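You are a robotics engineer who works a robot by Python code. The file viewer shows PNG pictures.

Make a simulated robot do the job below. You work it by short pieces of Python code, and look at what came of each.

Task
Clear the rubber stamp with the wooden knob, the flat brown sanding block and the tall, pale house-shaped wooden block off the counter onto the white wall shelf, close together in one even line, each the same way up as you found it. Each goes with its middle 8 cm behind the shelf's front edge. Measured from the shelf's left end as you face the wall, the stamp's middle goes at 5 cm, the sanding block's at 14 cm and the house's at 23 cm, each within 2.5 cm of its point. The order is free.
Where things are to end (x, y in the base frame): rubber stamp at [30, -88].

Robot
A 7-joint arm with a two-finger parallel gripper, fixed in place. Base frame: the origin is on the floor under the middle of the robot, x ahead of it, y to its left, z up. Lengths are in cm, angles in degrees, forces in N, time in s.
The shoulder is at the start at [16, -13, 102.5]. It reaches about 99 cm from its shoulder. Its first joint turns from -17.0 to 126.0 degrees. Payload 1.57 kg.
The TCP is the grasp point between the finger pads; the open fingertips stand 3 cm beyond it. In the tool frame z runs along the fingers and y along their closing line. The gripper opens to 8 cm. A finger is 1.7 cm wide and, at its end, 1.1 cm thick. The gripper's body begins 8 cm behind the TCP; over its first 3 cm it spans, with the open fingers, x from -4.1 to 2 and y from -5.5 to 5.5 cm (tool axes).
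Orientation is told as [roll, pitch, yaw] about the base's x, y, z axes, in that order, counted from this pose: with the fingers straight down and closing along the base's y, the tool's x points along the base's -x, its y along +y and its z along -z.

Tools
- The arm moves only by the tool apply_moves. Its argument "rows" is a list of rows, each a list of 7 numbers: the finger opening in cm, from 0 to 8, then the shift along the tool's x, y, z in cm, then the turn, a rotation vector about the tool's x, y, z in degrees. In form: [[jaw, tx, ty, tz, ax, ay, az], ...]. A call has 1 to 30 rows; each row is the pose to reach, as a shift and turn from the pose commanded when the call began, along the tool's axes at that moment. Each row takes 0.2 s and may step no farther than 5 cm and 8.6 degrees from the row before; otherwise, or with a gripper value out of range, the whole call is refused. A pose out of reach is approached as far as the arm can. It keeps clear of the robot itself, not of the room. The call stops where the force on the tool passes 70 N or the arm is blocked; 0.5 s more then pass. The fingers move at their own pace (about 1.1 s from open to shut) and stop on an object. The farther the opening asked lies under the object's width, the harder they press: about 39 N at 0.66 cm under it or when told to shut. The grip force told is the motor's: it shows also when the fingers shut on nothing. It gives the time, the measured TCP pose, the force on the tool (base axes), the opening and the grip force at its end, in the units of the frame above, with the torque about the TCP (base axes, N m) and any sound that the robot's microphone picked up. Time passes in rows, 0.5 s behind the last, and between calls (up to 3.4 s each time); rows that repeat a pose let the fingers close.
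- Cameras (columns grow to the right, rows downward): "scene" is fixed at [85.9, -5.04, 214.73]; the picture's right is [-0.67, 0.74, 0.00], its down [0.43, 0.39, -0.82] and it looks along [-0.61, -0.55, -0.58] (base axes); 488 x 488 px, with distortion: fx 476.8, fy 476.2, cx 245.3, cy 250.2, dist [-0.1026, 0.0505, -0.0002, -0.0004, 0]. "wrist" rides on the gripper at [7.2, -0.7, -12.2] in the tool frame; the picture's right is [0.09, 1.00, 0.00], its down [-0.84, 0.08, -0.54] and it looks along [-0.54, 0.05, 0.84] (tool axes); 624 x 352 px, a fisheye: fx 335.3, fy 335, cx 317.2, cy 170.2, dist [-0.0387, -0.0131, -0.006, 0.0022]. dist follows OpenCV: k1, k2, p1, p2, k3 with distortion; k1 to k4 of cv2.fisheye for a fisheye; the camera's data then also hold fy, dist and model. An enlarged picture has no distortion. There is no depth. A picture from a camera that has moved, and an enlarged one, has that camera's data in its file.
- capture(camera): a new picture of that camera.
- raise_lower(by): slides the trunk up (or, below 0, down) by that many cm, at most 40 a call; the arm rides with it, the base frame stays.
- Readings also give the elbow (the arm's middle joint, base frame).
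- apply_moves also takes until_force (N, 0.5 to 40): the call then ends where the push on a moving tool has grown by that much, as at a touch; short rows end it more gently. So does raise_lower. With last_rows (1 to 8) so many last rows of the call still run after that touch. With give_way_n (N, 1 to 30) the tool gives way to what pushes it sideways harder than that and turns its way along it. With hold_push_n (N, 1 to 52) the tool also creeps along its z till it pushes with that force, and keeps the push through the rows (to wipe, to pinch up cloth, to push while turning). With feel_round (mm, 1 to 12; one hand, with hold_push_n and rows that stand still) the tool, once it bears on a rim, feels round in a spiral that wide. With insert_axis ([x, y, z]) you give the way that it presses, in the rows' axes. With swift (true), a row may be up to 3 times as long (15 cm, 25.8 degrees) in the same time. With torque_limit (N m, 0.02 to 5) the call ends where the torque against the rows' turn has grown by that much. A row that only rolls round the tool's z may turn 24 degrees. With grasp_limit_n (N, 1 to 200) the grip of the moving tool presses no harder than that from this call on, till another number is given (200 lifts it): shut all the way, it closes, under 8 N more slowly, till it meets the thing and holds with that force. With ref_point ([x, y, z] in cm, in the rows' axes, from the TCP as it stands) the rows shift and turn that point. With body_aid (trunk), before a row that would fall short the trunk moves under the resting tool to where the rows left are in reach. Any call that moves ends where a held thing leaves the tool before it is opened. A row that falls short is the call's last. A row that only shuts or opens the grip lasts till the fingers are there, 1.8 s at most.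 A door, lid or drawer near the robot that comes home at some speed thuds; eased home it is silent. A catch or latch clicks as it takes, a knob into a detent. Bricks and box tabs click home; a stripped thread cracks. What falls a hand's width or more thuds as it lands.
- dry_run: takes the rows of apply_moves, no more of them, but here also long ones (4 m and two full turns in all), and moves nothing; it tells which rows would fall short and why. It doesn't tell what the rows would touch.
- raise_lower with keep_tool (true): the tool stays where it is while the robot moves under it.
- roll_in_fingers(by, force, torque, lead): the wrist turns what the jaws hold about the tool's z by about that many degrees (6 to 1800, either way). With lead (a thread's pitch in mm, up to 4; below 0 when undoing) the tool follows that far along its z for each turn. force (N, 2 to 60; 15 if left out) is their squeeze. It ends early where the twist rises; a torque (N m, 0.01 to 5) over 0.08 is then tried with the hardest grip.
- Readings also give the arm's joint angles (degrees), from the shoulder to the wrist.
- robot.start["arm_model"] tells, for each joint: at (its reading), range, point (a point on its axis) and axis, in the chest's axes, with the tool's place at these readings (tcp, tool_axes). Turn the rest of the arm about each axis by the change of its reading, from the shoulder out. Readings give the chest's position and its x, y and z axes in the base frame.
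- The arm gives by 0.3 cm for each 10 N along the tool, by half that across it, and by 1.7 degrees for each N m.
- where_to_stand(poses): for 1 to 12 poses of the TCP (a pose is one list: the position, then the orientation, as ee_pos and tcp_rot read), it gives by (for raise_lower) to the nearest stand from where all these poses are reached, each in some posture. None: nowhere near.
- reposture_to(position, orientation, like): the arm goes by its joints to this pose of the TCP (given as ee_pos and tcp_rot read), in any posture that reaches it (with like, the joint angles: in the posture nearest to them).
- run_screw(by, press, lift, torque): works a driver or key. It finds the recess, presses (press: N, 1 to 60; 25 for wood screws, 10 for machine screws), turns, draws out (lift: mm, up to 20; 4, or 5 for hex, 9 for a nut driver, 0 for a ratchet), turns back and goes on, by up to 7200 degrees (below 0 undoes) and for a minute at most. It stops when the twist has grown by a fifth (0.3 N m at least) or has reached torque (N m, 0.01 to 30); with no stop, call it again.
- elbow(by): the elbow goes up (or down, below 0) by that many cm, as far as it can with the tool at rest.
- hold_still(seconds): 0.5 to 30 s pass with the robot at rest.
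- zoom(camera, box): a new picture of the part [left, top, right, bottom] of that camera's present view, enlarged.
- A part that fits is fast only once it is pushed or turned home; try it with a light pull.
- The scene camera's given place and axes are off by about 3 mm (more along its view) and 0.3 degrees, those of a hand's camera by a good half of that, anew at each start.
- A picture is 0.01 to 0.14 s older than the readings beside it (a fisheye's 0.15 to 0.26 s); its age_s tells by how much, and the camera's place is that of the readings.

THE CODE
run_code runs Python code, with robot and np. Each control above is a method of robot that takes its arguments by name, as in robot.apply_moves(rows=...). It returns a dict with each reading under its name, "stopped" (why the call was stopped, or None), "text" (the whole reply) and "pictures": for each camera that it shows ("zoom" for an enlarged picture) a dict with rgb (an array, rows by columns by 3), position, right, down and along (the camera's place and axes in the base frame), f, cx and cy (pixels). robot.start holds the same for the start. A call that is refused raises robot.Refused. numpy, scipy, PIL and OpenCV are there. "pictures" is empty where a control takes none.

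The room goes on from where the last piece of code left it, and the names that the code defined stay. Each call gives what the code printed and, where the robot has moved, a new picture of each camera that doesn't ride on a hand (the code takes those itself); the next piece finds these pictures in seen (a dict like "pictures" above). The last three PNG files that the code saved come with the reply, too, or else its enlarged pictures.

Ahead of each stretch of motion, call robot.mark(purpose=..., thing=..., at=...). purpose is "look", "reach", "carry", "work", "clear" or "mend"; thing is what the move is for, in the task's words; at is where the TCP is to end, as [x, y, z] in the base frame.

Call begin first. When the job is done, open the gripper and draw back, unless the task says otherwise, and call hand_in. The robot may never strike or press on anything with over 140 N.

Request:
begin()

```text
The code runs in /workdir/runs/start0.
clock: 0.0
ee_pos: [69.96, -18.42, 130.53]
tcp_rot: [0.0, 0.0, 0.0]
wrist_force: [0.4, 0.4, -0.9]
ft_torque: [0.01, 0.02, 0.03]
width: 8.01
gripper_force: 0.0
joint angles: [4.4, 28.3, -3.1, 39.6, 1.6, 112.1, -6.5]
elbow: [38.29, -14.9, 136.25]
trunk travel left (down, up): [-60.0, 19.0]
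chest position: [15.99, -0.01, 102.64]
chest axes: [[1.0, 0.0, -0.0006], [0.0, 1.0, -0.0001], [0.0006, 0.0001, 1.0]]
at 0 s; pictures: scene
```

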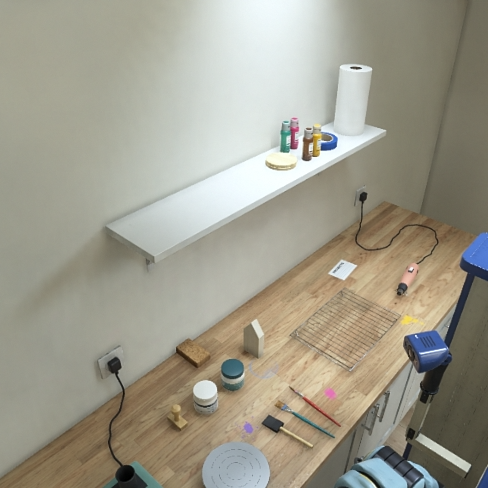

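```python
import pprint
for k,v in robot.start.items():
    if k!='pictures': print(k, v)
for k,p in robot.start['pictures'].items():
    print(k,{a:b for a,b in p.items() if a!='rgb'})
from PIL import Image
z1=robot.zoom(camera='scene',box=[150,300,290,440])
z2=robot.zoom(camera='scene',box=[90,170,230,310])
w=robot.capture(camera='wrist')
for n,z in (('z1',z1),('z2',z2),('w',w)):
    for k,p in z['pictures'].items():
        print(k,p['rgb'].shape,{a:b for a,b in p.items() if a!='rgb'})
        Image.fromarray(p['rgb']).save(n+'.png')
```

```text
stopped None
text clock: 0.0
ee_pos: [69.96, -18.42, 130.53]
tcp_rot: [0.0, 0.0, 0.0]
wrist_force: [0.4, 0.4, -0.9]
ft_torque: [0.01, 0.02, 0.03]
width: 8.01
gripper_force: 0.0
joint angles: [4.4, 28.3, -3.1, 39.6, 1.6, 112.1, -6.5]
elbow: [38.29, -14.9, 136.25]
trunk travel left (down, up): [-60.0, 19.0]
chest position: [15.99, -0.01, 102.64]
chest axes: [[1.0, 0.0, -0.0006], [0.0, 1.0, -0.0001], [0.0006, 0.0001, 1.0]]
clock 0.0
ee_pos [69.96, -18.42, 130.53]
tcp_rot [0.0, 0.0, 0.0]
wrist_force [0.4, 0.4, -0.9]
ft_torque [0.01, 0.02, 0.03]
width 8.01
gripper_force 0.0
joint angles [4.4, 28.3, -3.1, 39.6, 1.6, 112.1, -6.5]
elbow [38.29, -14.9, 136.25]
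trunk travel left (down, up) [-60.0, 19.0]
chest position [15.99, -0.01, 102.64]
chest axes [[1.0, 0.0, -0.0006], [0.0, 1.0, -0.0001], [0.0006, 0.0001, 1.0]]
arm_model {'at': [4.37, 28.33, -3.12, 39.64, 1.59, 112.05, -6.51], 'range': [[-15.0, 124.0], [-18.0, 155.0], [-147.0, 147.0], [2.0, 147.0], [-164.0, 164.0], [-115.0, 115.0], [-172.0, 172.0]], 'point': [[-0.05, -13.01, -9.95], [-0.06, -13.01, 0.05], [5.65, -13.45, 10.69], [22.39, -14.95, 33.67], [31.47, -15.87, 41.58], [53.83, -18.43, 50.71], [53.83, -18.43, 43.71]], 'axis': [[0.0006, 0.0001, -1.0], [0.0762, 0.9971, 0.0002], [0.4727, -0.0363, 0.8805], [0.124, 0.992, -0.0257], [0.9206, -0.1053, 0.376], [0.1136, 0.9935, 0.0001], [0.0006, 0.0, -1.0]], 'slides': [False, False, False, False, False, False, False], 'tcp': [53.84, -18.43, 28.21], 'tool_axes': [[-1.0, 0.0003, -0.0006], [0.0003, 1.0, 0.0], [0.0006, 0.0, -1.0]]}
scene {'position': array([ 85.9 ,  -5.04, 214.73]), 'right': array([-0.6717,  0.7408,  0.    ]), 'down': array([ 0.4268,  0.387 , -0.8173]), 'along': array([-0.6055, -0.549 , -0.5762]), 'f': 476.8, 'cx': 245.3, 'cy': 250.2, 'fy': 476.2, 'dist': array([-0.1026,  0.0505, -0.0002, -0.0004,  0.    ]), 'model': 'radial', 'age_s': 0.023}
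wrist {'position': array([ 62.85, -19.11, 142.84]), 'right': array([-0.0934,  0.9957, -0.001 ]), 'down': array([0.8368, 0.0791, 0.5417]), 'along': array([ 0.5395,  0.0498, -0.8405]), 'f': 335.3, 'cx': 317.2, 'cy': 170.2, 'fy': 335.0, 'dist': array([-0.0387, -0.0131, -0.006 ,  0.0022]), 'model': 'fisheye', 'age_s': 0.168}
zoom (488, 488, 3) {'position': array([ 85.9 ,  -5.04, 214.73]), 'right': array([-0.6717,  0.7408,  0.    ]), 'down': array([ 0.4268,  0.387 , -0.8173]), 'along': array([-0.6055, -0.549 , -0.5762]), 'f': 1617.6, 'cx': 331.5, 'cy': -169.4, 'age_s': 0.023}
zoom (488, 488, 3) {'position': array([ 85.9 ,  -5.04, 214.73]), 'right': array([-0.6717,  0.7408,  0.    ]), 'down': array([ 0.4268,  0.387 , -0.8173]), 'along': array([-0.6055, -0.549 , -0.5762]), 'f': 1639.2, 'cx': 540.6, 'cy': 279.6, 'age_s': 0.023}
wrist (352, 624, 3) {'position': array([ 62.85, -19.11, 142.84]), 'right': array([-0.0934,  0.9957, -0.001 ]), 'down': array([0.8368, 0.0791, 0.5417]), 'along': array([ 0.5395,  0.0498, -0.8405]), 'f': 335.3, 'cx': 317.2, 'cy': 170.2, 'fy': 335.0, 'dist': array([-0.0387, -0.0131, -0.006 ,  0.0022]), 'model': 'fisheye', 'age_s': 0.168}
at 0 s; pictures: z1.png, z2.png, w.png
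```

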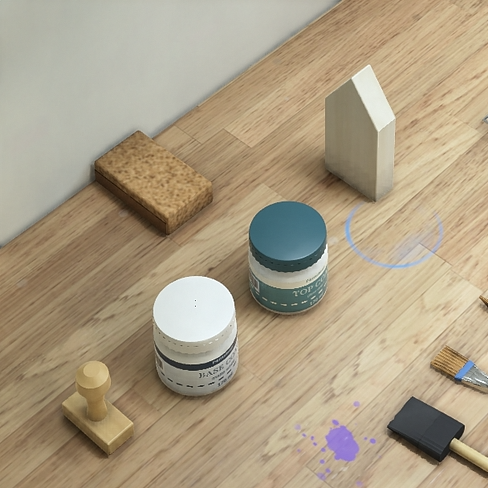

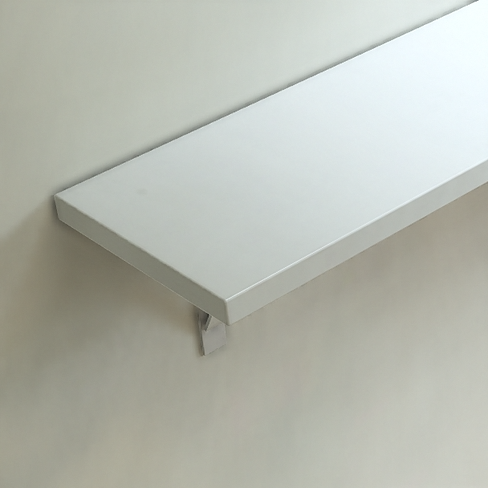

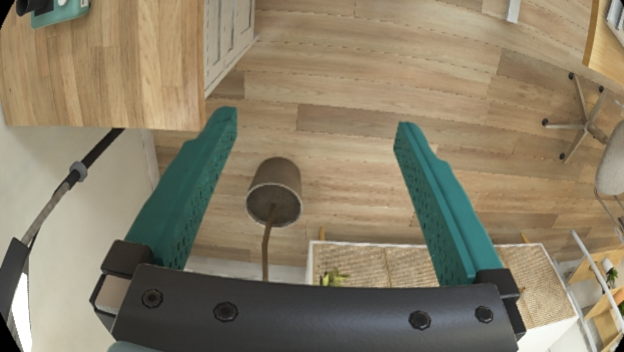

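```python
import cv2
from scipy.spatial.transform import Rotation as Rot
def ray(p,u,v):
    if 'dist' in p and p.get('dist') is not None:
        K=np.array([[p['f'],0,p['cx']],[0,p.get('fy',p['f']),p['cy']],[0,0,1.]])
        pt=np.array([[[u,v]]],float)
        if p['model']=='fisheye': x,y=cv2.fisheye.undistortPoints(pt,K,np.array(p['dist'],float))[0,0]
        else: x,y=cv2.undistortPoints(pt,K,np.array(p['dist'],float))[0,0]
    else:
        x,y=(u-p['cx'])/p['f'],(v-p['cy'])/p['f']
    d=x*np.array(p['right'])+y*np.array(p['down'])+np.array(p['along'])
    return np.array(p['position'],float),d/np.linalg.norm(d)
def hit(p,u,v,val,ax=2):
    o,d=ray(p,u,v); return o+d*(val-o[ax])/d[ax]
def proj(p,X):
    X=np.atleast_2d(np.array(X,float))-p['position']
    c=np.stack([X@p['right'],X@p['down'],X@p['along']],1)
    if 'dist' in p:
        K=np.array([[p['f'],0,p['cx']],[0,p.get('fy',p['f']),p['cy']],[0,0,1.]])
        if p['model']=='fisheye': return cv2.fisheye.projectPoints(c[None],np.zeros(3),np.zeros(3),K,np.array(p['dist'],float))[0][0]
        return cv2.projectPoints(c,np.zeros(3),np.zeros(3),K,np.array(p['dist'],float))[0][:,0]
    return np.stack([c[:,0]/c[:,2]*p['f']+p['cx'],c[:,1]/c[:,2]*p['f']+p['cy']],1)
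np.set_printoptions(precision=2,suppress=True,linewidth=150)
Z1=z1['pictures']['zoom'];Z2=z2['pictures']['zoom'];S0=robot.start['pictures']['scene'];W0=w['pictures']['wrist']
print('corner',hit(Z2,226,301,35,0),hit(Z2,226,301,-80,1))
for z in (138,140,142,144):
    print(z,hit(Z2,226,301,z),hit(Z2,55,194,z),hit(Z2,487,160,z),hit(Z2,478,0,z),hit(S0,386,130,z))
for z in (85,88,90,92,95):
    print(z,'wall',hit(Z1,0,246,z),hit(Z1,340,0,z),hit(S0,385,202,z),'front',hit(S0,308,486,z),hit(S0,451,314,z), 'wristcorner',hit(W0,204,131,z),hit(W0,204,5,z),hit(W0,6,125,z))
zs={}
for n,b in (('a',[160,385,220,445]),('b',[165,320,225,380]),('c',[225,308,285,368])):
    zs[n]=robot.zoom(camera='scene',box=b)['pictures']['zoom']
    Image.fromarray(zs[n]['rgb']).resize((976,976),Image.BICUBIC).save(n+'.png')
```

```text
corner [ 35.   -79.19 151.31] [ 34.44 -80.   150.61]
138 [ 24.32 -94.75 138.  ] [  24.23 -118.46  138.  ] [ -5.4  -94.38 138.  ] [ -28.75 -118.05  138.  ] [-105.73  -94.19  138.  ]
140 [ 25.92 -92.41 140.  ] [  25.84 -115.51  140.  ] [ -3.02 -92.05 140.  ] [ -25.76 -115.1   140.  ] [-100.73  -91.87  140.  ]
142 [ 27.53 -90.07 142.  ] [  27.45 -112.55  142.  ] [ -0.64 -89.72 142.  ] [ -22.77 -112.16  142.  ] [-95.74 -89.54 142.  ]
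144 [ 29.13 -87.73 144.  ] [  29.05 -109.6   144.  ] [  1.74 -87.39 144.  ] [ -19.78 -109.21  144.  ] [-90.74 -87.22 144.  ]
85 wall [  26.78 -104.3    85.  ] [ -24.73 -103.95   85.  ] [-137.36 -102.29   85.  ] front [ 23.16 -38.09  85.  ] [-73.04 -37.08  85.  ] wristcorner [ 92.81 -39.09  85.  ] [ 67.68 -38.54  85.  ] [  92.83 -108.14   85.  ]
88 wall [  28.14 -102.     88.  ] [ -22.17 -101.66   88.  ] [-132.2  -100.04   88.  ] front [ 24.61 -37.32  88.  ] [-69.37 -36.34  88.  ] wristcorner [ 91.26 -38.05  88.  ] [ 67.43 -37.53  88.  ] [  91.28 -103.53   88.  ]
90 wall [  29.06 -100.47   90.  ] [ -20.46 -100.14   90.  ] [-128.76  -98.54   90.  ] front [ 25.57 -36.81  90.  ] [-66.92 -35.85  90.  ] wristcorner [ 90.22 -37.36  90.  ] [ 67.26 -36.86  90.  ] [  90.24 -100.45   90.  ]
92 wall [ 29.97 -98.94  92.  ] [-18.76 -98.62  92.  ] [-125.32  -97.04   92.  ] front [ 26.54 -36.3   92.  ] [-64.47 -35.35  92.  ] wristcorner [ 89.19 -36.67  92.  ] [ 67.1  -36.19  92.  ] [ 89.21 -97.37  92.  ]
95 wall [ 31.34 -96.65  95.  ] [-16.2  -96.33  95.  ] [-120.15  -94.79   95.  ] front [ 27.99 -35.54  95.  ] [-60.79 -34.61  95.  ] wristcorner [ 87.63 -35.63  95.  ] [ 66.84 -35.18  95.  ] [ 87.65 -92.75  95.  ]
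at 0 s; pictures: a.png, b.png, c.png
```

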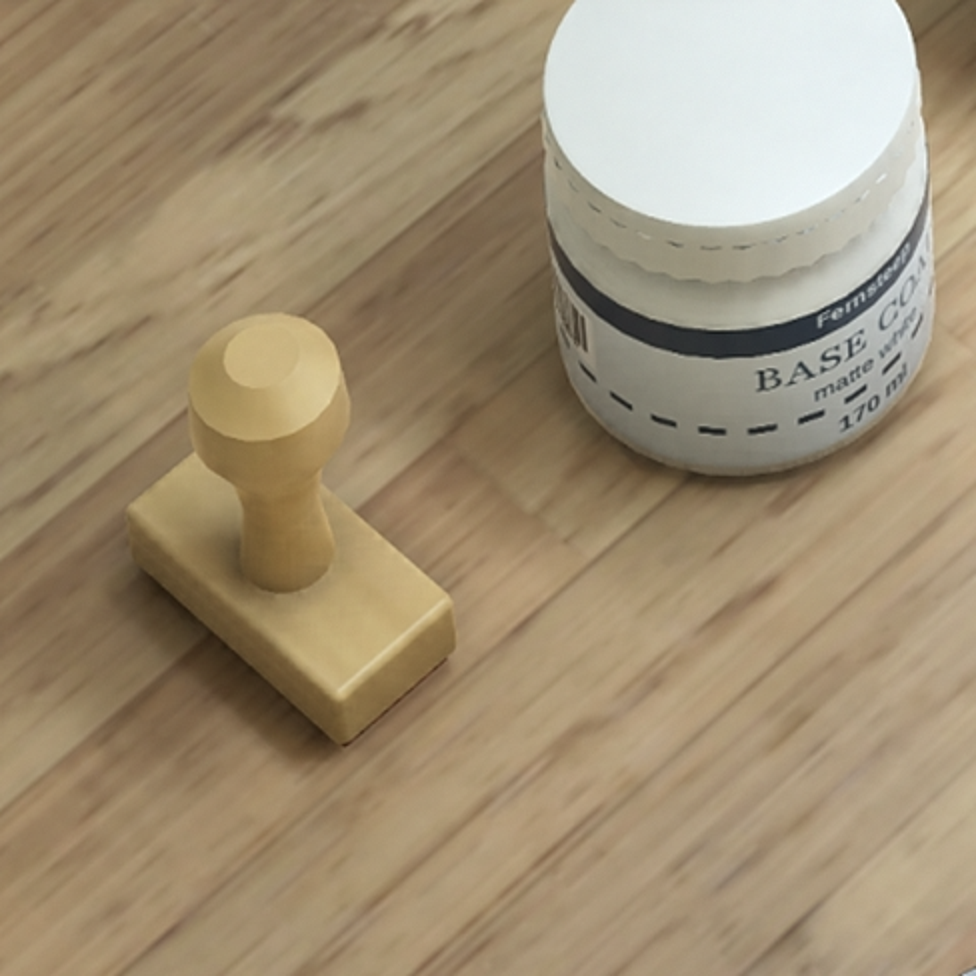

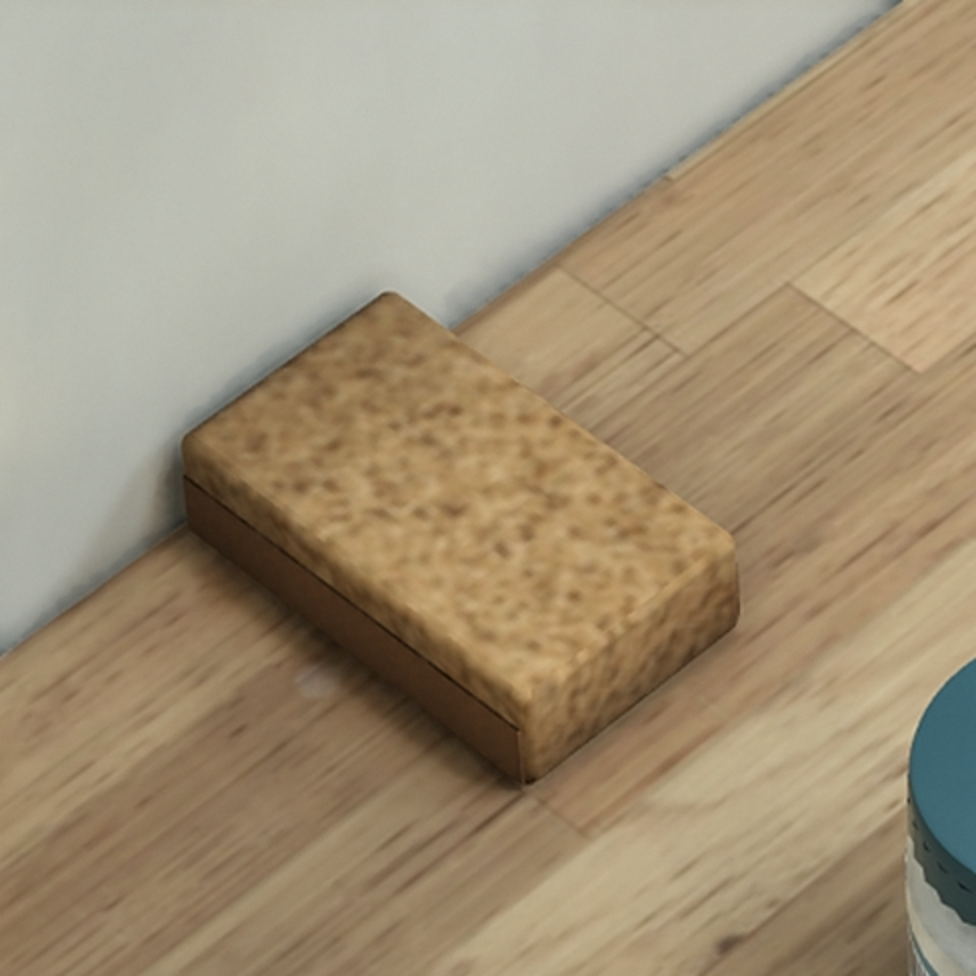

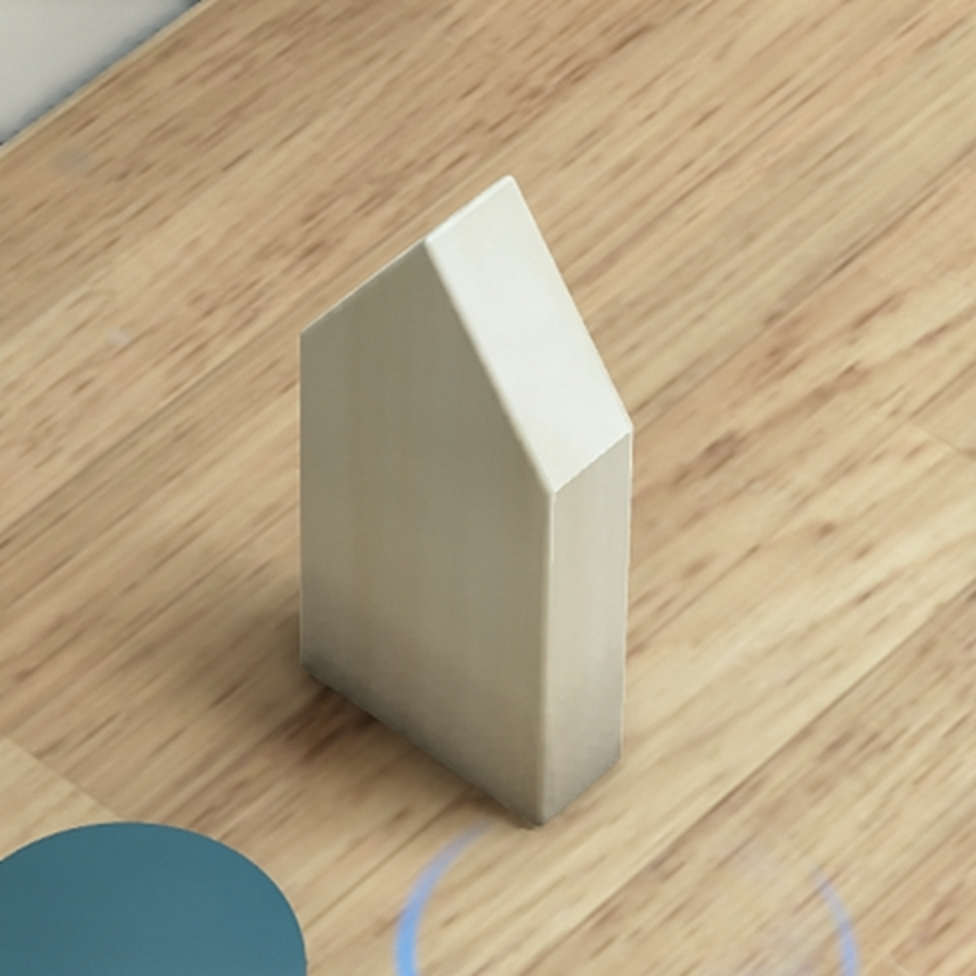

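```python
for z in (150,151,152): print(z,hit(Z2,226,301,z),hit(Z2,55,194,z),hit(Z2,487,160,z),hit(Z2,478,0,z))
def H(n,u,v,z): return hit(zs[n],(u+.5)/2-.5,(v+.5)/2-.5,z)
def up(n,u,v,P):
    o,d=ray(zs[n],(u+.5)/2-.5,(v+.5)/2-.5); t=((P[:2]-o[:2])@d[:2])/(d[:2]@d[:2]); return o+t*d
zc=90.5
b=H('a',343,748,zc); print('stamp',b,H('a',455,657,zc),up('a',340,700,b))
zt=up('a',340,700,b)[2]
c=[H('a',*q,zt) for q in ((340,702),(456,600),(124,512))];print(c); cen=(c[1]+c[2])/2; print(cen,up('a',261,357,cen),up('a',268,385,cen),up('a',272,420,cen),up('a',283,505,cen))
print('knob d',np.linalg.norm(H('a',188,405,96)-H('a',351,400,96)),np.linalg.norm(H('a',240,505,94)-H('a',322,500,94)))
b=H('b',528,788,zc); print('sand',b,H('b',742,622,zc),H('b',186,526,zc),up('b',528,692,b))
zt=up('b',528,692,b)[2]
print([H('b',*q,zt) for q in ((528,695),(740,540),(388,287),(178,440))])
b=H('c',541,829,zc); print('house',b,H('c',621,762,zc),H('c',301,664,zc),up('c',553,492,b))
m=(b+H('c',301,664,zc))/2; print(up('c',426,239,m))
zt=up('c',553,492,b)[2]; print([H('c',*q,zt) for q in ((553,492),(632,428),(301,334))])
for nm,bt,tp in (('white',(197,360),(194,309)),('teal',(288,280),(288,233))):
    P=hit(Z1,*bt,zc); o,d=ray(Z1,*tp); t=((P[:2]-o[:2])@d[:2])/(d[:2]@d[:2]); print(nm,P,o+t*d)
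print(np.linalg.norm(hit(Z1,153,312,98)-hit(Z1,235,308,98)))
Image.fromarray(S0['rgb']).resize((1220,1220),Image.BICUBIC).save('s.png')
```

```text
150 [ 33.95 -80.72 150.  ] [  33.88 -100.73  150.  ] [  8.88 -80.41 150.  ] [ -10.82 -100.37  150.  ]
151 [ 34.75 -79.55 151.  ] [ 34.68 -99.25 151.  ] [ 10.07 -79.24 151.  ] [ -9.32 -98.9  151.  ]
152 [ 35.55 -78.38 152.  ] [ 35.48 -97.77 152.  ] [ 11.26 -78.08 152.  ] [ -7.83 -97.43 152.  ]
stamp [ 37.38 -74.87  90.5 ] [ 34.66 -74.76  90.5 ] [ 37.33 -74.84  91.99]
[array([ 37.35, -74.81,  91.99]), array([ 34.43, -74.83,  91.99]), array([ 37.4 , -80.96,  91.99])]
[ 35.92 -77.89  91.99] [ 35.93 -77.9   98.03] [ 35.88 -77.87  97.18] [ 35.9  -77.88  96.14] [ 35.91 -77.88  93.55]
knob d 3.0448662920681664 1.5343044223604916
sand [ 17.4  -88.87  90.5 ] [ 11.2  -88.81  90.5 ] [ 17.4 -99.7  90.5] [ 17.27 -88.76  93.42]
[array([ 17.32, -88.7 ,  93.42]), array([ 11.4 , -88.5 ,  93.42]), array([ 11.43, -99.49,  93.42]), array([ 17.5 , -99.46,  93.42])]
house [  0.4  -76.54  90.5 ] [ -2.17 -76.5   90.5 ] [  0.36 -83.48  90.5 ] [  0.35 -76.48 100.58]
[  0.36 -79.99 105.42]
[array([  0.35, -76.48, 100.58]), array([ -2.12, -76.45, 100.58]), array([  0.46, -83.36, 100.58])]
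white [ 25.53 -76.3   90.5 ] [ 25.47 -76.25  97.66]
teal [ 13.39 -76.4   90.5 ] [ 13.31 -76.33  97.16]
7.213021265179777
at 0 s; pictures: s.png
```

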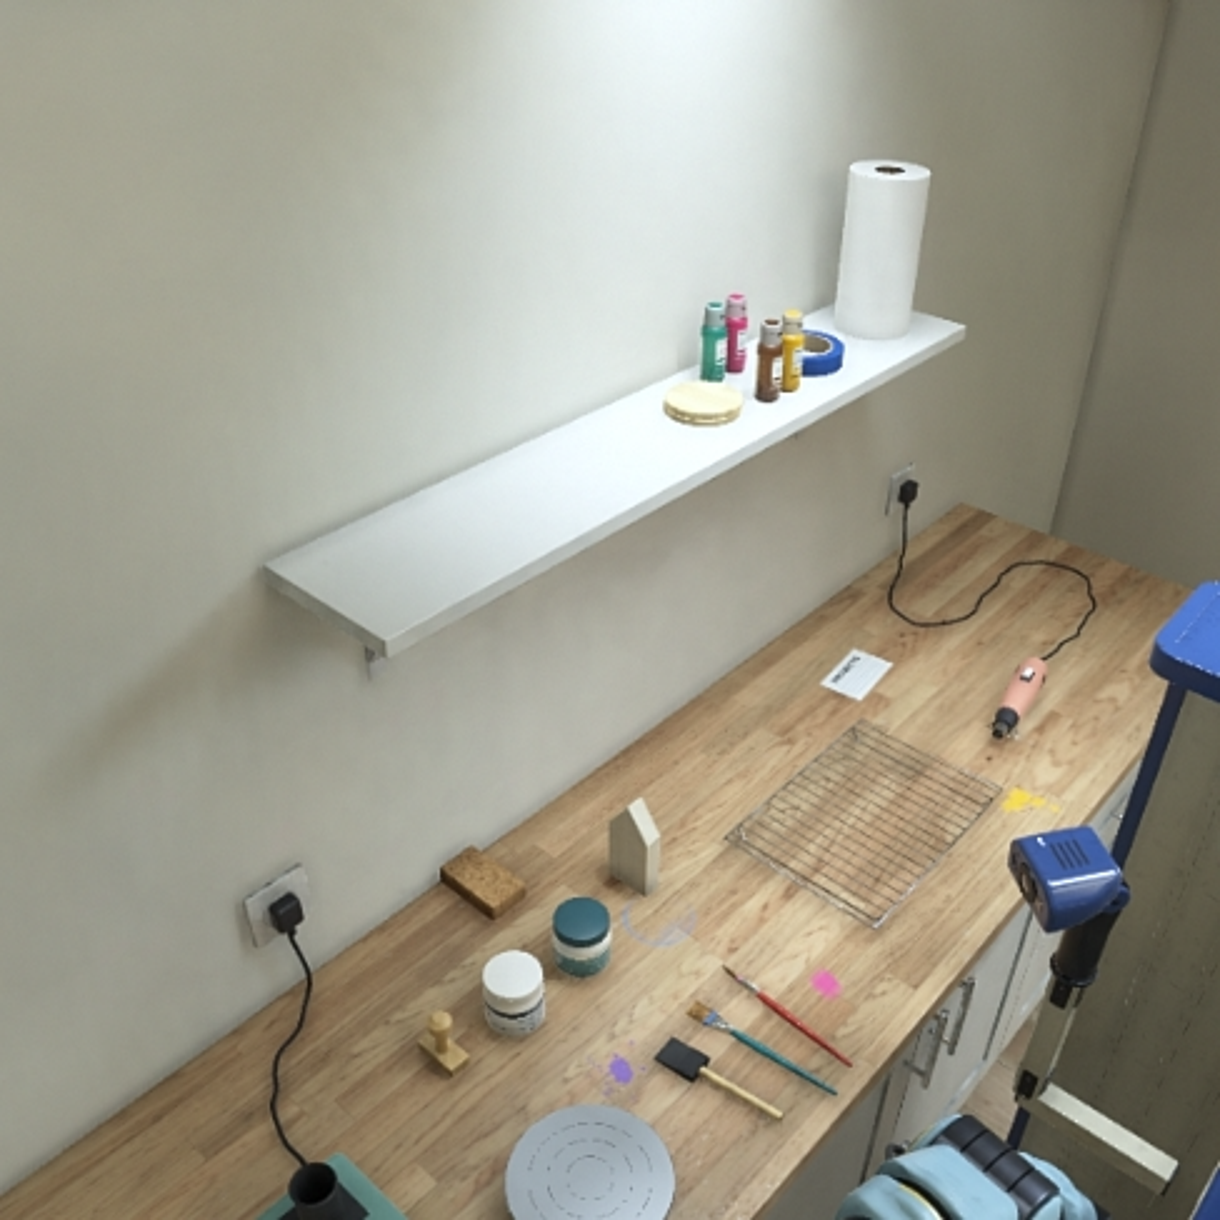

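```python
from scipy.spatial.transform import Slerp
from scipy.optimize import least_squares
R0=np.diag([-1.,1,-1])
def Rm(rpy): return Rot.from_euler('xyz',rpy,degrees=True).as_matrix()@R0
def rpy(R): return Rot.from_matrix(R@R0.T).as_euler('xyz',degrees=True)
def Rg(th,yaw=0,top=True):
    t=np.radians(th); z=np.array([0,-np.cos(t),-np.sin(t)]); x=np.array([0,-np.sin(t),np.cos(t)])*(1 if top else -1)
    return Rot.from_euler('z',yaw,degrees=True).as_matrix()@np.stack([x,np.cross(z,x),z],1)
AM=robot.start['arm_model']
def fk(q,chest=np.array([15.99,0,102.64])):
    R=np.eye(3);t=np.zeros(3);pts=[]
    for i in range(7):
        a=np.array(AM['axis'][i]);a/=np.linalg.norm(a);p=np.array(AM['point'][i])
        pts.append(R@p+t+chest)
        Ri=Rot.from_rotvec(a*np.radians(q[i]-AM['at'][i])).as_matrix()
        t=t+R@(p-Ri@p);R=R@Ri
    return R@np.array(AM['tcp'])+t+chest,R@np.array(AM['tool_axes']).T,np.array(pts)
lo,hi=np.array(AM['range']).T
def ik(P,R,q0,cz=102.64,w=0.002):
    def f(q):
        p,r,_=fk(q,np.array([15.99,0,cz])); return np.r_[p-P,Rot.from_matrix(r@R.T).as_rotvec()*50,w*(q-q0)]
    s=least_squares(f,np.clip(q0,lo+.1,hi-.1),bounds=(lo,hi)); return s.x,np.linalg.norm(s.fun[:6])
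print(rpy(Rg(45)))
T={'stamp':([35.8,-78.2,96],102.6),'stampS':([30,-88,156.5],121.6),'sand':([14.2,-93,93.2],121.6),'sandS':([21,-86.6,153.7],121.6),'sandS2':([21,-86.6,155.7],121.6),'house':([-1,-80,99],121.6),'houseS':([12,-87,158.5],121.6)}
for th in (35,45):
  for k,(P,cz) in T.items():
    for q0 in ([80,50,0,50,0,30,-165],[80,50,0,50,0,30,165]):
        print(th,k,*ik(np.array(P),Rg(th),np.array(q0,float),cz))
def rows_of(poses,P0,Rc):
    return [[float(j),*map(float,Rc.T@(np.array(P)-P0)),*map(float,Rot.from_matrix(Rc.T@R).as_rotvec(degrees=True))] for j,P,R in poses]
Pc=np.array(robot.start['ee_pos']);Rc=Rm(robot.start['tcp_rot'])
print(robot.dry_run(rows=rows_of([(6,[36,-66,108],Rg(40)),(6,[35.8,-78.2,96],Rg(40))],Pc,Rc))['text'])
for th in (35,40,45,50):
    print(th,[robot.where_to_stand(poses=[list(map(float,[*P,*rpy(Rg(th))]))])['text'] for k,(P,cz) in T.items()])
```

```text
[ 0. 45. 90.]
35 stamp [  40.4    38.25  -35.54  107.85   17.44  -11.35 -168.39] 0.0011814493906790564
35 stamp [ 46.31  36.07 -27.31 107.85  33.71 -13.39 172.  ] 0.0011177915101404268
35 stampS [  74.08   36.24   -5.95   30.81   -8.21   59.26 -166.51] 0.0011510338655173872
35 stampS [  55.96   53.87 -107.47   34.48   88.45   73.92  172.  ] 0.42777769501927293
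35 sand [  89.11   67.15   -4.04   79.42   -7.24  -21.77 -170.65] 0.0007295923337028743
35 sand [ 95.31  67.24   5.93  79.42   1.89 -21.47 172.  ] 0.0007630616820561258
35 sandS [  85.87   25.71    2.09   53.77   -7.62   45.86 -172.  ] 0.00031396779988455314
35 sandS [ 64.18  29.15 -39.71  53.77  25.24  47.68 172.  ] 0.0015637892474162636
35 sandS2 [  86.78   27.18    4.09   48.03   -8.75   50.19 -172.  ] 0.0004300509936552064
35 sandS2 [ 64.79  30.97 -42.68  48.04  28.2   52.34 172.  ] 0.0019305051574418574
35 house [ 111.35   51.97    2.77  105.49  -27.39  -33.39 -170.02] 0.0009418582520924806
35 house [122.63  53.6   17.63 105.49 -18.68 -29.38 172.  ] 0.001008754204213268
35 houseS [ 110.57   35.17   46.64   36.13  -34.88   60.72 -172.  ] 0.004138602374290686
35 houseS [ 88.78  31.56 -13.48  36.11  14.67  58.26 172.  ] 0.0012171421099814528
45 stamp [  45.22   36.5   -31.32  102.15    2.37    3.51 -156.65] 0.0011489970956701247
45 stamp [ 42.46  37.59 -35.36 102.15  35.21   4.25 172.  ] 0.001259265353755848
45 stampS [  76.43   44.59   -1.23   11.78   -8.51   78.36 -168.82] 2.5141762580944236
45 stampS [  58.68   53.31 -108.19   31.6    89.77   83.66  172.  ] 3.688362600421792
45 sand [  91.72   66.28    0.28   74.37   -9.4    -5.73 -172.  ] 0.0005727127291366543
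45 sand [ 93.31  66.33   3.02  74.37   5.    -5.66 171.55] 0.0005938176133263998
45 sandS [  89.23   35.47   12.7    32.24  -14.12   68.14 -172.  ] 0.0019041532426470017
45 sandS [ 68.37  40.75 -57.02  32.3   44.12  72.17 172.  ] 0.008295178140224534
45 sandS2 [  89.76   43.62   33.62   13.99  -34.43   79.73 -172.  ] 0.0867165227150604
45 sandS2 [ 71.21  49.48 -95.99  22.19  84.43  84.49 172.  ] 0.36457697983984066
45 house [ 116.19   50.66   10.67  101.51  -28.61  -15.84 -172.  ] 0.0008819990448401993
45 house [ 77.24  60.85 -44.49 101.52 126.41  43.75  66.2 ] 0.0029766564711045176
45 houseS [ 106.17   48.58   98.8    19.84  -88.68   85.91 -172.  ] 2.1635038125592767
45 houseS [ 87.64  44.32 -54.21  12.05  53.1   82.46 172.  ] 1.9785435323903497
every row is in reach
35 ['by: 0.0', 'by: None', 'by: 0.0', 'by: None', 'by: None', 'by: 0.0', 'by: None']
40 ['by: 0.0', 'by: None', 'by: 0.0', 'by: None', 'by: None', 'by: 0.0', 'by: None']
45 ['by: 0.0', 'by: None', 'by: 0.0', 'by: None', 'by: None', 'by: 0.0', 'by: None']
50 ['by: 0.0', 'by: None', 'by: 0.0', 'by: None', 'by: None', 'by: 0.0', 'by: None']
at 0 s; pictures: scene
```

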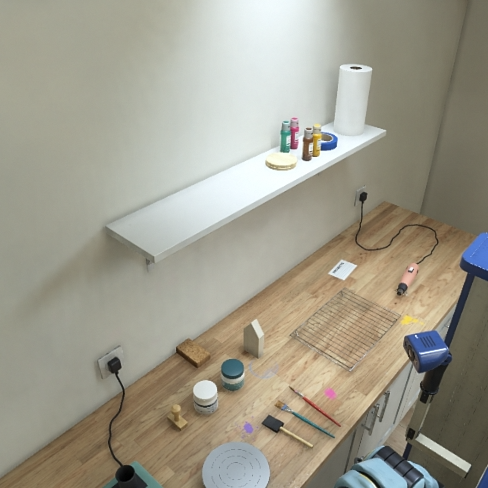

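```python
for top in (True,False):
  for th in (0,10,15,20,25,30,35):
    print(top,th,[(k,robot.where_to_stand(poses=[list(map(float,[*P,*rpy(Rg(th+.01,0,top))]))])['text']) for k,(P,cz) in T.items()])
for th in (20,30,35,40,45):
    for k in ('stampS','sandS','houseS'):
        print(th,k,robot.dry_run(rows=rows_of([(6,[36,-66,130],Rg(th)),(6,T[k][0],Rg(th))],Pc,Rc))['text'])
```

```text
True 0 [('stamp', 'by: 0.0'), ('stampS', 'by: 10.0'), ('sand', 'by: 0.0'), ('sandS', 'by: 10.0'), ('sandS2', 'by: 10.0'), ('house', 'by: 0.0'), ('houseS', 'by: 10.0')]
True 10 [('stamp', 'by: 0.0'), ('stampS', 'by: None'), ('sand', 'by: 0.0'), ('sandS', 'by: 10.0'), ('sandS2', 'by: 10.0'), ('house', 'by: 0.0'), ('houseS', 'by: 10.0')]
True 15 [('stamp', 'by: 0.0'), ('stampS', 'by: None'), ('sand', 'by: 0.0'), ('sandS', 'by: 10.0'), ('sandS2', 'by: 10.0'), ('house', 'by: 0.0'), ('houseS', 'by: None')]
True 20 [('stamp', 'by: 0.0'), ('stampS', 'by: None'), ('sand', 'by: 0.0'), ('sandS', 'by: 10.0'), ('sandS2', 'by: None'), ('house', 'by: 0.0'), ('houseS', 'by: None')]
True 25 [('stamp', 'by: 0.0'), ('stampS', 'by: None'), ('sand', 'by: 0.0'), ('sandS', 'by: None'), ('sandS2', 'by: None'), ('house', 'by: 0.0'), ('houseS', 'by: None')]
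True 30 [('stamp', 'by: 0.0'), ('stampS', 'by: None'), ('sand', 'by: 0.0'), ('sandS', 'by: None'), ('sandS2', 'by: None'), ('house', 'by: 0.0'), ('houseS', 'by: None')]
True 35 [('stamp', 'by: 0.0'), ('stampS', 'by: None'), ('sand', 'by: 0.0'), ('sandS', 'by: None'), ('sandS2', 'by: None'), ('house', 'by: 0.0'), ('houseS', 'by: None')]
False 0 [('stamp', 'by: 0.0'), ('stampS', 'by: 10.0'), ('sand', 'by: 0.0'), ('sandS', 'by: 10.0'), ('sandS2', 'by: 10.0'), ('house', 'by: 0.0'), ('houseS', 'by: 10.0')]
False 10 [('stamp', 'by: 0.0'), ('stampS', 'by: None'), ('sand', 'by: 0.0'), ('sandS', 'by: 10.0'), ('sandS2', 'by: 10.0'), ('house', 'by: 0.0'), ('houseS', 'by: 10.0')]
False 15 [('stamp', 'by: 0.0'), ('stampS', 'by: None'), ('sand', 'by: 0.0'), ('sandS', 'by: 10.0'), ('sandS2', 'by: 10.0'), ('house', 'by: 0.0'), ('houseS', 'by: None')]
False 20 [('stamp', 'by: 0.0'), ('stampS', 'by: None'), ('sand', 'by: 0.0'), ('sandS', 'by: 10.0'), ('sandS2', 'by: None'), ('house', 'by: 0.0'), ('houseS', 'by: None')]
False 25 [('stamp', 'by: 0.0'), ('stampS', 'by: None'), ('sand', 'by: 0.0'), ('sandS', 'by: None'), ('sandS2', 'by: None'), ('house', 'by: 0.0'), ('houseS', 'by: None')]
False 30 [('stamp', 'by: 0.0'), ('stampS', 'by: None'), ('sand', 'by: 0.0'), ('sandS', 'by: None'), ('sandS2', 'by: None'), ('house', 'by: 0.0'), ('houseS', 'by: None')]
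False 35 [('stamp', 'by: 0.0'), ('stampS', 'by: None'), ('sand', 'by: 0.0'), ('sandS', 'by: None'), ('sandS2', 'by: None'), ('house', 'by: 0.0'), ('houseS', 'by: None')]
20 stampS would fall short: row 2 (row 2: the arm is stretched; short by 7.3 cm and 0.0 degrees; the last pose is in reach with the trunk moved by 10.0 cm; with body_aid the robot looks for a place from which the rows are in reach)
20 sandS would fall short: row 2 (row 2: joint 7 at its end (1 is at the shoulder); short by 3.2 cm and 0.0 degrees; the last pose is in reach with the trunk moved by 15.0 cm; with body_aid the robot looks for a place from which the rows are in reach)
20 houseS would fall short: row 2 (row 2: joint 7 at its end (1 is at the shoulder); short by 8.1 cm and 0.0 degrees; the last pose is in reach with the trunk moved by 10.0 cm; with body_aid the robot looks for a place from which the rows are in reach)
30 stampS would fall short: row 2 (row 2: the arm is stretched; short by 11.4 cm and 0.0 degrees; the last pose is in reach with the trunk moved by 15.0 cm; with body_aid the robot looks for a place from which the rows are in reach)
30 sandS would fall short: row 2 (row 2: joint 7 at its end (1 is at the shoulder); short by 7.6 cm and 0.0 degrees; the last pose is in reach with the trunk moved by 10.0 cm; with body_aid the robot looks for a place from which the rows are in reach)
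30 houseS would fall short: row 2 (row 2: joint 7 at its end (1 is at the shoulder); short by 12.7 cm and 0.0 degrees; the last pose is in reach with the trunk moved by 15.0 cm; with body_aid the robot looks for a place from which the rows are in reach)
35 stampS would fall short: row 2 (row 2: the arm is stretched; short by 13.6 cm and 0.0 degrees; no clear posture reaches the last pose from here; with body_aid the robot looks for a place from which the rows are in reach)
35 sandS would fall short: row 2 (row 2: joint 7 at its end (1 is at the shoulder); short by 10.0 cm and 0.0 degrees; the last pose is in reach with the trunk moved by 15.0 cm; with body_aid the robot looks for a place from which the rows are in reach)
35 houseS would fall short: row 2 (row 2: joint 7 at its end (1 is at the shoulder); short by 15.2 cm and 0.0 degrees; no clear posture reaches the last pose from here; with body_aid the robot looks for a place from which the rows are in reach)
40 stampS would fall short: row 2 (row 2: the arm is stretched; short by 15.6 cm and 0.0 degrees; no clear posture reaches the last pose from here; with body_aid the robot looks for a place from which the rows are in reach)
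40 sandS would fall short: row 2 (row 2: joint 7 at its end (1 is at the shoulder); short by 12.5 cm and 0.0 degrees; the last pose is in reach with the trunk moved by 15.0 cm; with body_aid the robot looks for a place from which the rows are in reach)
40 houseS would fall short: row 2 (row 2: joint 7 at its end (1 is at the shoulder); short by 17.7 cm and 0.0 degrees; no clear posture reaches the last pose from here; with body_aid the robot looks for a place from which the rows are in reach)
45 stampS would fall short: row 2 (row 2: the arm is stretched; short by 17.7 cm and 0.0 degrees; no clear posture reaches the last pose from here; with body_aid the robot looks for a place from which the rows are in reach)
45 sandS would fall short: row 2 (row 2: joint 7 at its end (1 is at the shoulder); short by 14.8 cm and 0.0 degrees; no clear posture reaches the last pose from here; with body_aid the robot looks for a place from which the rows are in reach)
45 houseS would fall short: row 2 (row 2: joint 7 at its end (1 is at the shoulder); short by 20.3 cm and 0.0 degrees; no clear posture reaches the last pose from here; with body_aid the robot looks for a place from which the rows are in reach)
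at 0 s; pictures: scene
```

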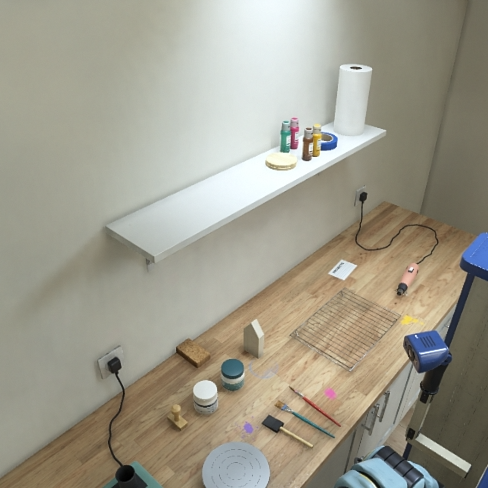

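```python
from scipy.interpolate import CubicSpline, PchipInterpolator
def bez(ctrl,s):
    from math import comb
    c=np.array(ctrl,float);n=len(c)-1
    return sum(comb(n,i)*(s**i*(1-s)**(n-i))[:,None]*c[i] for i in range(n+1))
def rounded(pts,rad):
    pts=[np.array(p,float) for p in pts];out=[pts[0]]
    if np.isscalar(rad): rad=[rad]*(len(pts)-2)
    for i in range(1,len(pts)-1):
        a,b,c=pts[i-1:i+2];la=np.linalg.norm(a-b);lc=np.linalg.norm(c-b)
        ra=min(rad[i-1],la*(.95 if i==1 else .5));rc=min(rad[i-1],lc*(.95 if i==len(pts)-2 else .5))
        out+=list(bez([b+(a-b)/la*ra,b,b+(c-b)/lc*rc],np.linspace(0,1,25)))
    out.append(pts[-1]);return np.array(out)
def prof(n,acc=.25):
    t=(np.arange(n)+.5)/n;v=np.minimum(1,np.minimum(t,1-t)/acc);v=np.sin(v*np.pi/2);return np.cumsum(v)/v.sum()
def plan(curve,Ra,Rb,ja,jb,n,rw=(0,1),jw=(0,1),acc=.25):
    L=np.r_[0,np.cumsum(np.linalg.norm(np.diff(curve,axis=0),axis=1))];s=prof(n,acc)
    P=np.stack([np.interp(s*L[-1],L,curve[:,k]) for k in range(3)],1)
    sl=Slerp([0,1],Rot.from_matrix([Ra,Rb]))
    f=lambda w:np.clip((s-w[0])/(w[1]-w[0]),0,1)
    Rs=sl(f(rw)).as_matrix();J=ja+(jb-ja)*f(jw)
    return list(zip(J,P,Rs))
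def steps(poses):
    P=np.array([Pc]+[p[1] for p in poses]);R=[Rc]+[p[2] for p in poses]
    return np.linalg.norm(np.diff(P,axis=0),axis=1).max(),max(np.degrees(Rot.from_matrix(a.T@b).magnitude()) for a,b in zip(R,R[1:]))
def dry(poses): return robot.dry_run(rows=rows_of(poses,Pc,Rc))['text']
def go(poses,**kw):
    global Pc,Rc,last
    r=robot.apply_moves(rows=rows_of(poses,Pc,Rc),**kw);last=r
    if r['stopped'] is None and np.linalg.norm(np.array(r['ee_pos'])-poses[-1][1])<.5: Pc=np.array(poses[-1][1],float);Rc=poses[-1][2]
    else: Pc=np.array(r['ee_pos']);Rc=Rm(r['tcp_rot'])
    print(r['text']);return r
p1=plan(bez([Pc,[62,-48,126],[35.8,-58,111],[35.8,-69,102]],np.linspace(0,1,100)),Rc,Rg(30),8,6,22,jw=(.4,.7))
print(steps(p1),dry(p1)); print(robot.dry_run(rows=rows_of(p1,Pc,Rc)).keys())
d=np.array([0,0,-19.]);A=Rg(30);B=Rg(43)
seq=[p1[7],p1[12],p1[-1],(6,[35.8,-78.2,95.8],A)]+[(6,np.array(P)+d,R) for P,R in (([33,-70,130],A),([30,-70,159],A),([30,-88,158],A),([30,-70,158],A),([14.2,-68,125],B),([14.2,-86,103],B),([14.2,-93,93],B),([14.2,-88,103],B),([18,-68,130],B),([21,-68,156],B),([21,-86.6,155],B))]
print(dry(seq))
zz=robot.zoom(camera='scene',box=[90,380,290,488])['pictures']['zoom'];Image.fromarray(zz['rgb']).save('z.png')
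for z in (92,96,100): print(z,hit(S0,236,470,z),hit(S0,125,474,z),hit(W0,60,15,z))
```

```text
(np.float64(3.839193217315806), np.float64(5.7957175640602445)) every row is in reach
dict_keys(['stopped', 'text', 'every row is in reach', 'pictures'])
every row is in reach
92 [ 35.98 -53.72  92.  ] [ 57.38 -75.09  92.  ] [ 65.18 -67.93  92.  ]
96 [ 37.61 -52.13  96.  ] [ 58.31 -72.81  96.  ] [ 64.99 -64.09  96.  ]
100 [ 39.23 -50.54 100.  ] [ 59.24 -70.52 100.  ] [ 64.81 -60.25 100.  ]
at 0 s; pictures: scene, z.png
```

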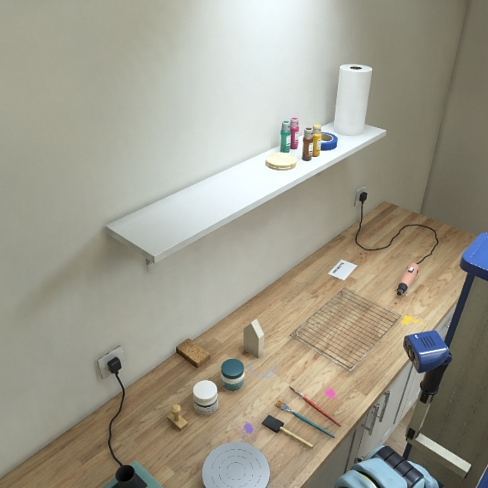

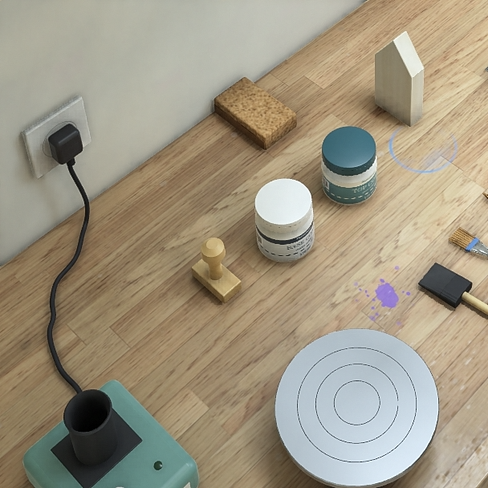

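```python
A=Rg(32)
p1=plan(bez([Pc,[58,-40,127],[40,-48,120],[37.5,-57,113]],np.linspace(0,1,100)),Rc,A,8,6,20,jw=(.5,.8))
print(steps(p1),dry(p1))
robot.mark(purpose='reach',thing='rubber stamp',at=[35.8,-78.2,95.8])
go(p1)
def wcap(n,s=2):
    p=robot.capture(camera='wrist')['pictures']['wrist'];Image.fromarray(p['rgb']).resize((624*s,352*s),Image.BICUBIC).save(n+'.png');return p
W1=wcap('w1');print({a:b for a,b in W1.items() if a!='rgb'})
```

```text
(np.float64(3.3088107827058626), np.float64(6.319615553193977)) every row is in reach
clock: 4.8
ee_pos: [37.49, -56.99, 113.08]
tcp_rot: [-0.2, 57.5, 89.7]
wrist_force: [0.0, 0.7, -0.7]
ft_torque: [-0.04, 0.05, -0.03]
width: 5.98
gripper_force: 0.1
joint angles: [30.1, -3.3, -18.4, 128.9, -84.4, 34.9, -72.3]
elbow: [16.51, -14.74, 143.09]
joints allow a turn about the tool's z of: [240.0, -100.0]
trunk travel left (down, up): [-60.0, 19.0]
chest position: [15.96, -0.03, 102.65]
chest axes: [[1.0, 0.0, -0.0003], [0.0, 1.0, 0.0001], [0.0003, -0.0001, 1.0]]
{'position': array([ 38.21, -50.56, 125.68]), 'right': array([-1.  , -0.05,  0.08]), 'down': array([-0.07,  0.91, -0.42]), 'along': array([-0.05, -0.42, -0.91]), 'f': 335.3, 'cx': 317.2, 'cy': 170.2, 'fy': 335.0, 'dist': array([-0.04, -0.01, -0.01,  0.  ]), 'model': 'fisheye', 'age_s': 0.184}
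at 5 s; pictures: scene, w1.png
```

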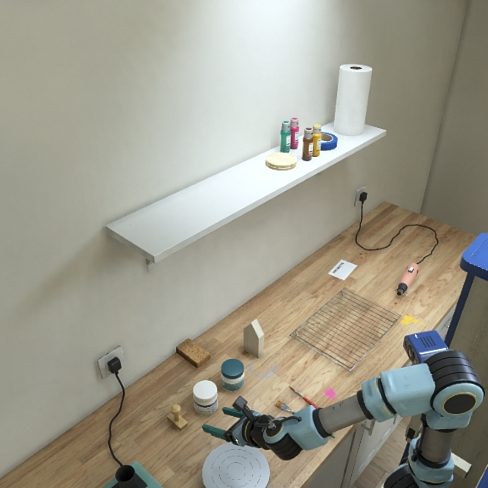

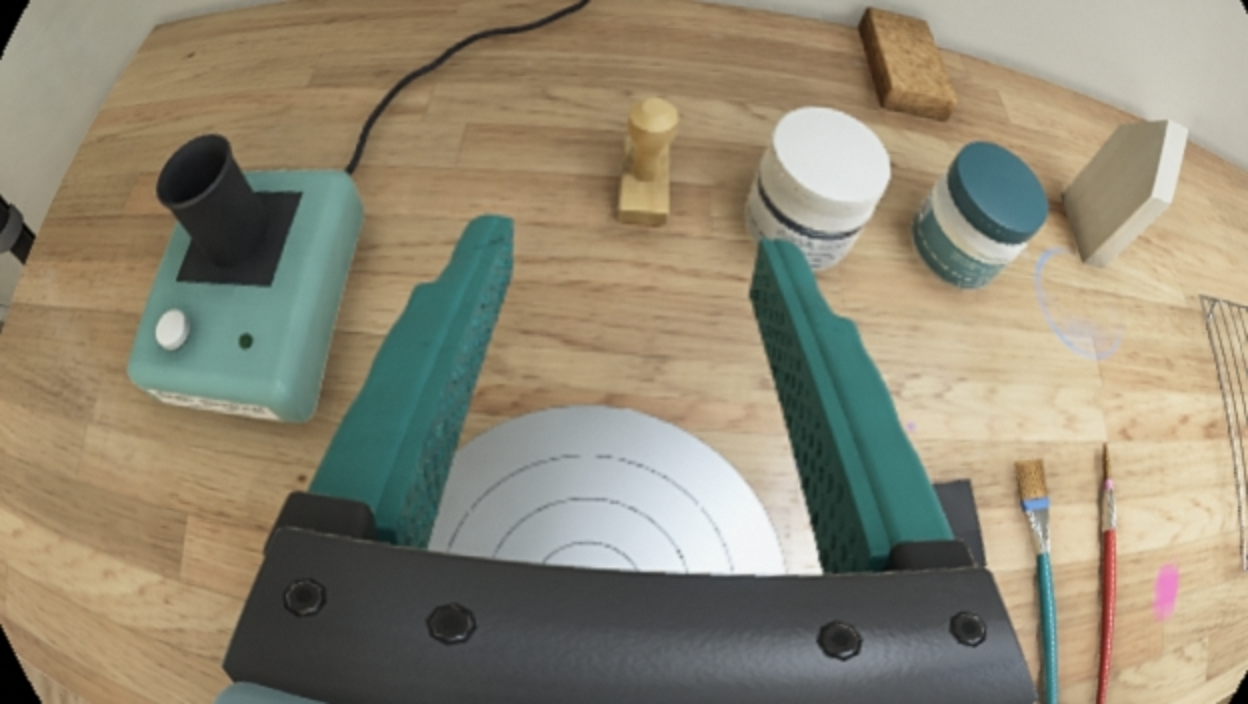

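```python
def tri(*rs):
    M=np.zeros((3,3));b=np.zeros(3)
    for o,d in rs: Q=np.eye(3)-np.outer(d,d);M+=Q;b+=Q@o
    X=np.linalg.solve(M,b);return X,[round(float(np.linalg.norm(np.cross(X-o,d))),2) for o,d in rs]
def r2(p,u,v,s=2): return ray(p,(u+.5)/s-.5,(v+.5)/s-.5)
print('wheel',tri(r2(W1,588,585),ray(zz,355,402)))
print('knobtop',tri(r2(W1,654,107),r2(zs['a'],261,357)))
print('stamp corner',tri(r2(W1,618,222),r2(zs['a'],343,746)),tri(r2(W1,666,225),r2(zs['a'],455,655)))
print('sand',tri(r2(W1,882,108),r2(zs['b'],528,788)),tri(r2(W1,947,121),r2(zs['b'],742,622)))
print('house',tri(r2(W1,1084,262),r2(zs['c'],541,829)),tri(r2(W1,1168,120),r2(zs['c'],426,239)),tri(r2(W1,1187,128),r2(zs['c'],511,176)),tri(r2(W1,1151,196),r2(zs['c'],553,492)))
print('jars',tri(r2(W1,832,154),ray(Z1,194,309)),tri(r2(W1,1001,187),ray(Z1,288,232)))
def zm(cam,box,n,s=2):
    p=robot.zoom(camera=cam,box=box)['pictures']['zoom'];h,w_=p['rgb'].shape[:2];Image.fromarray(p['rgb']).resize((w_*s,h*s),Image.BICUBIC).save(n+'.png');return p
WZ1=zm('wrist',[280,35,370,125],'wz1')
G=zm('scene',[190,370,308,488],'g')
```

```text
wheel (array([ 37.98, -52.36,  95.77]), [0.2, 0.2])
knobtop (array([ 36.42, -77.19,  99.18]), [0.01, 0.01])
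stamp corner (array([ 37.83, -74.23,  91.79]), [0.05, 0.05]) (array([ 34.87, -74.52,  91.3 ]), [0.16, 0.16])
sand (array([ 18.08, -87.94,  91.89]), [0.08, 0.08]) (array([ 12.33, -87.52,  92.41]), [0.01, 0.01])
house (array([  1.63, -75.67,  92.24]), [0.12, 0.12]) (array([  0.78, -79.71, 105.91]), [0.06, 0.06]) (array([ -1.61, -79.59, 106.07]), [0.13, 0.13]) (array([  0.73, -76.28, 101.05]), [0.1, 0.1])
jars (array([ 26.28, -75.34,  99.11]), [0.05, 0.05]) (array([ 14.24, -75.58,  98.64]), [0.12, 0.12])
at 5 s; pictures: wz1.png, g.png
```

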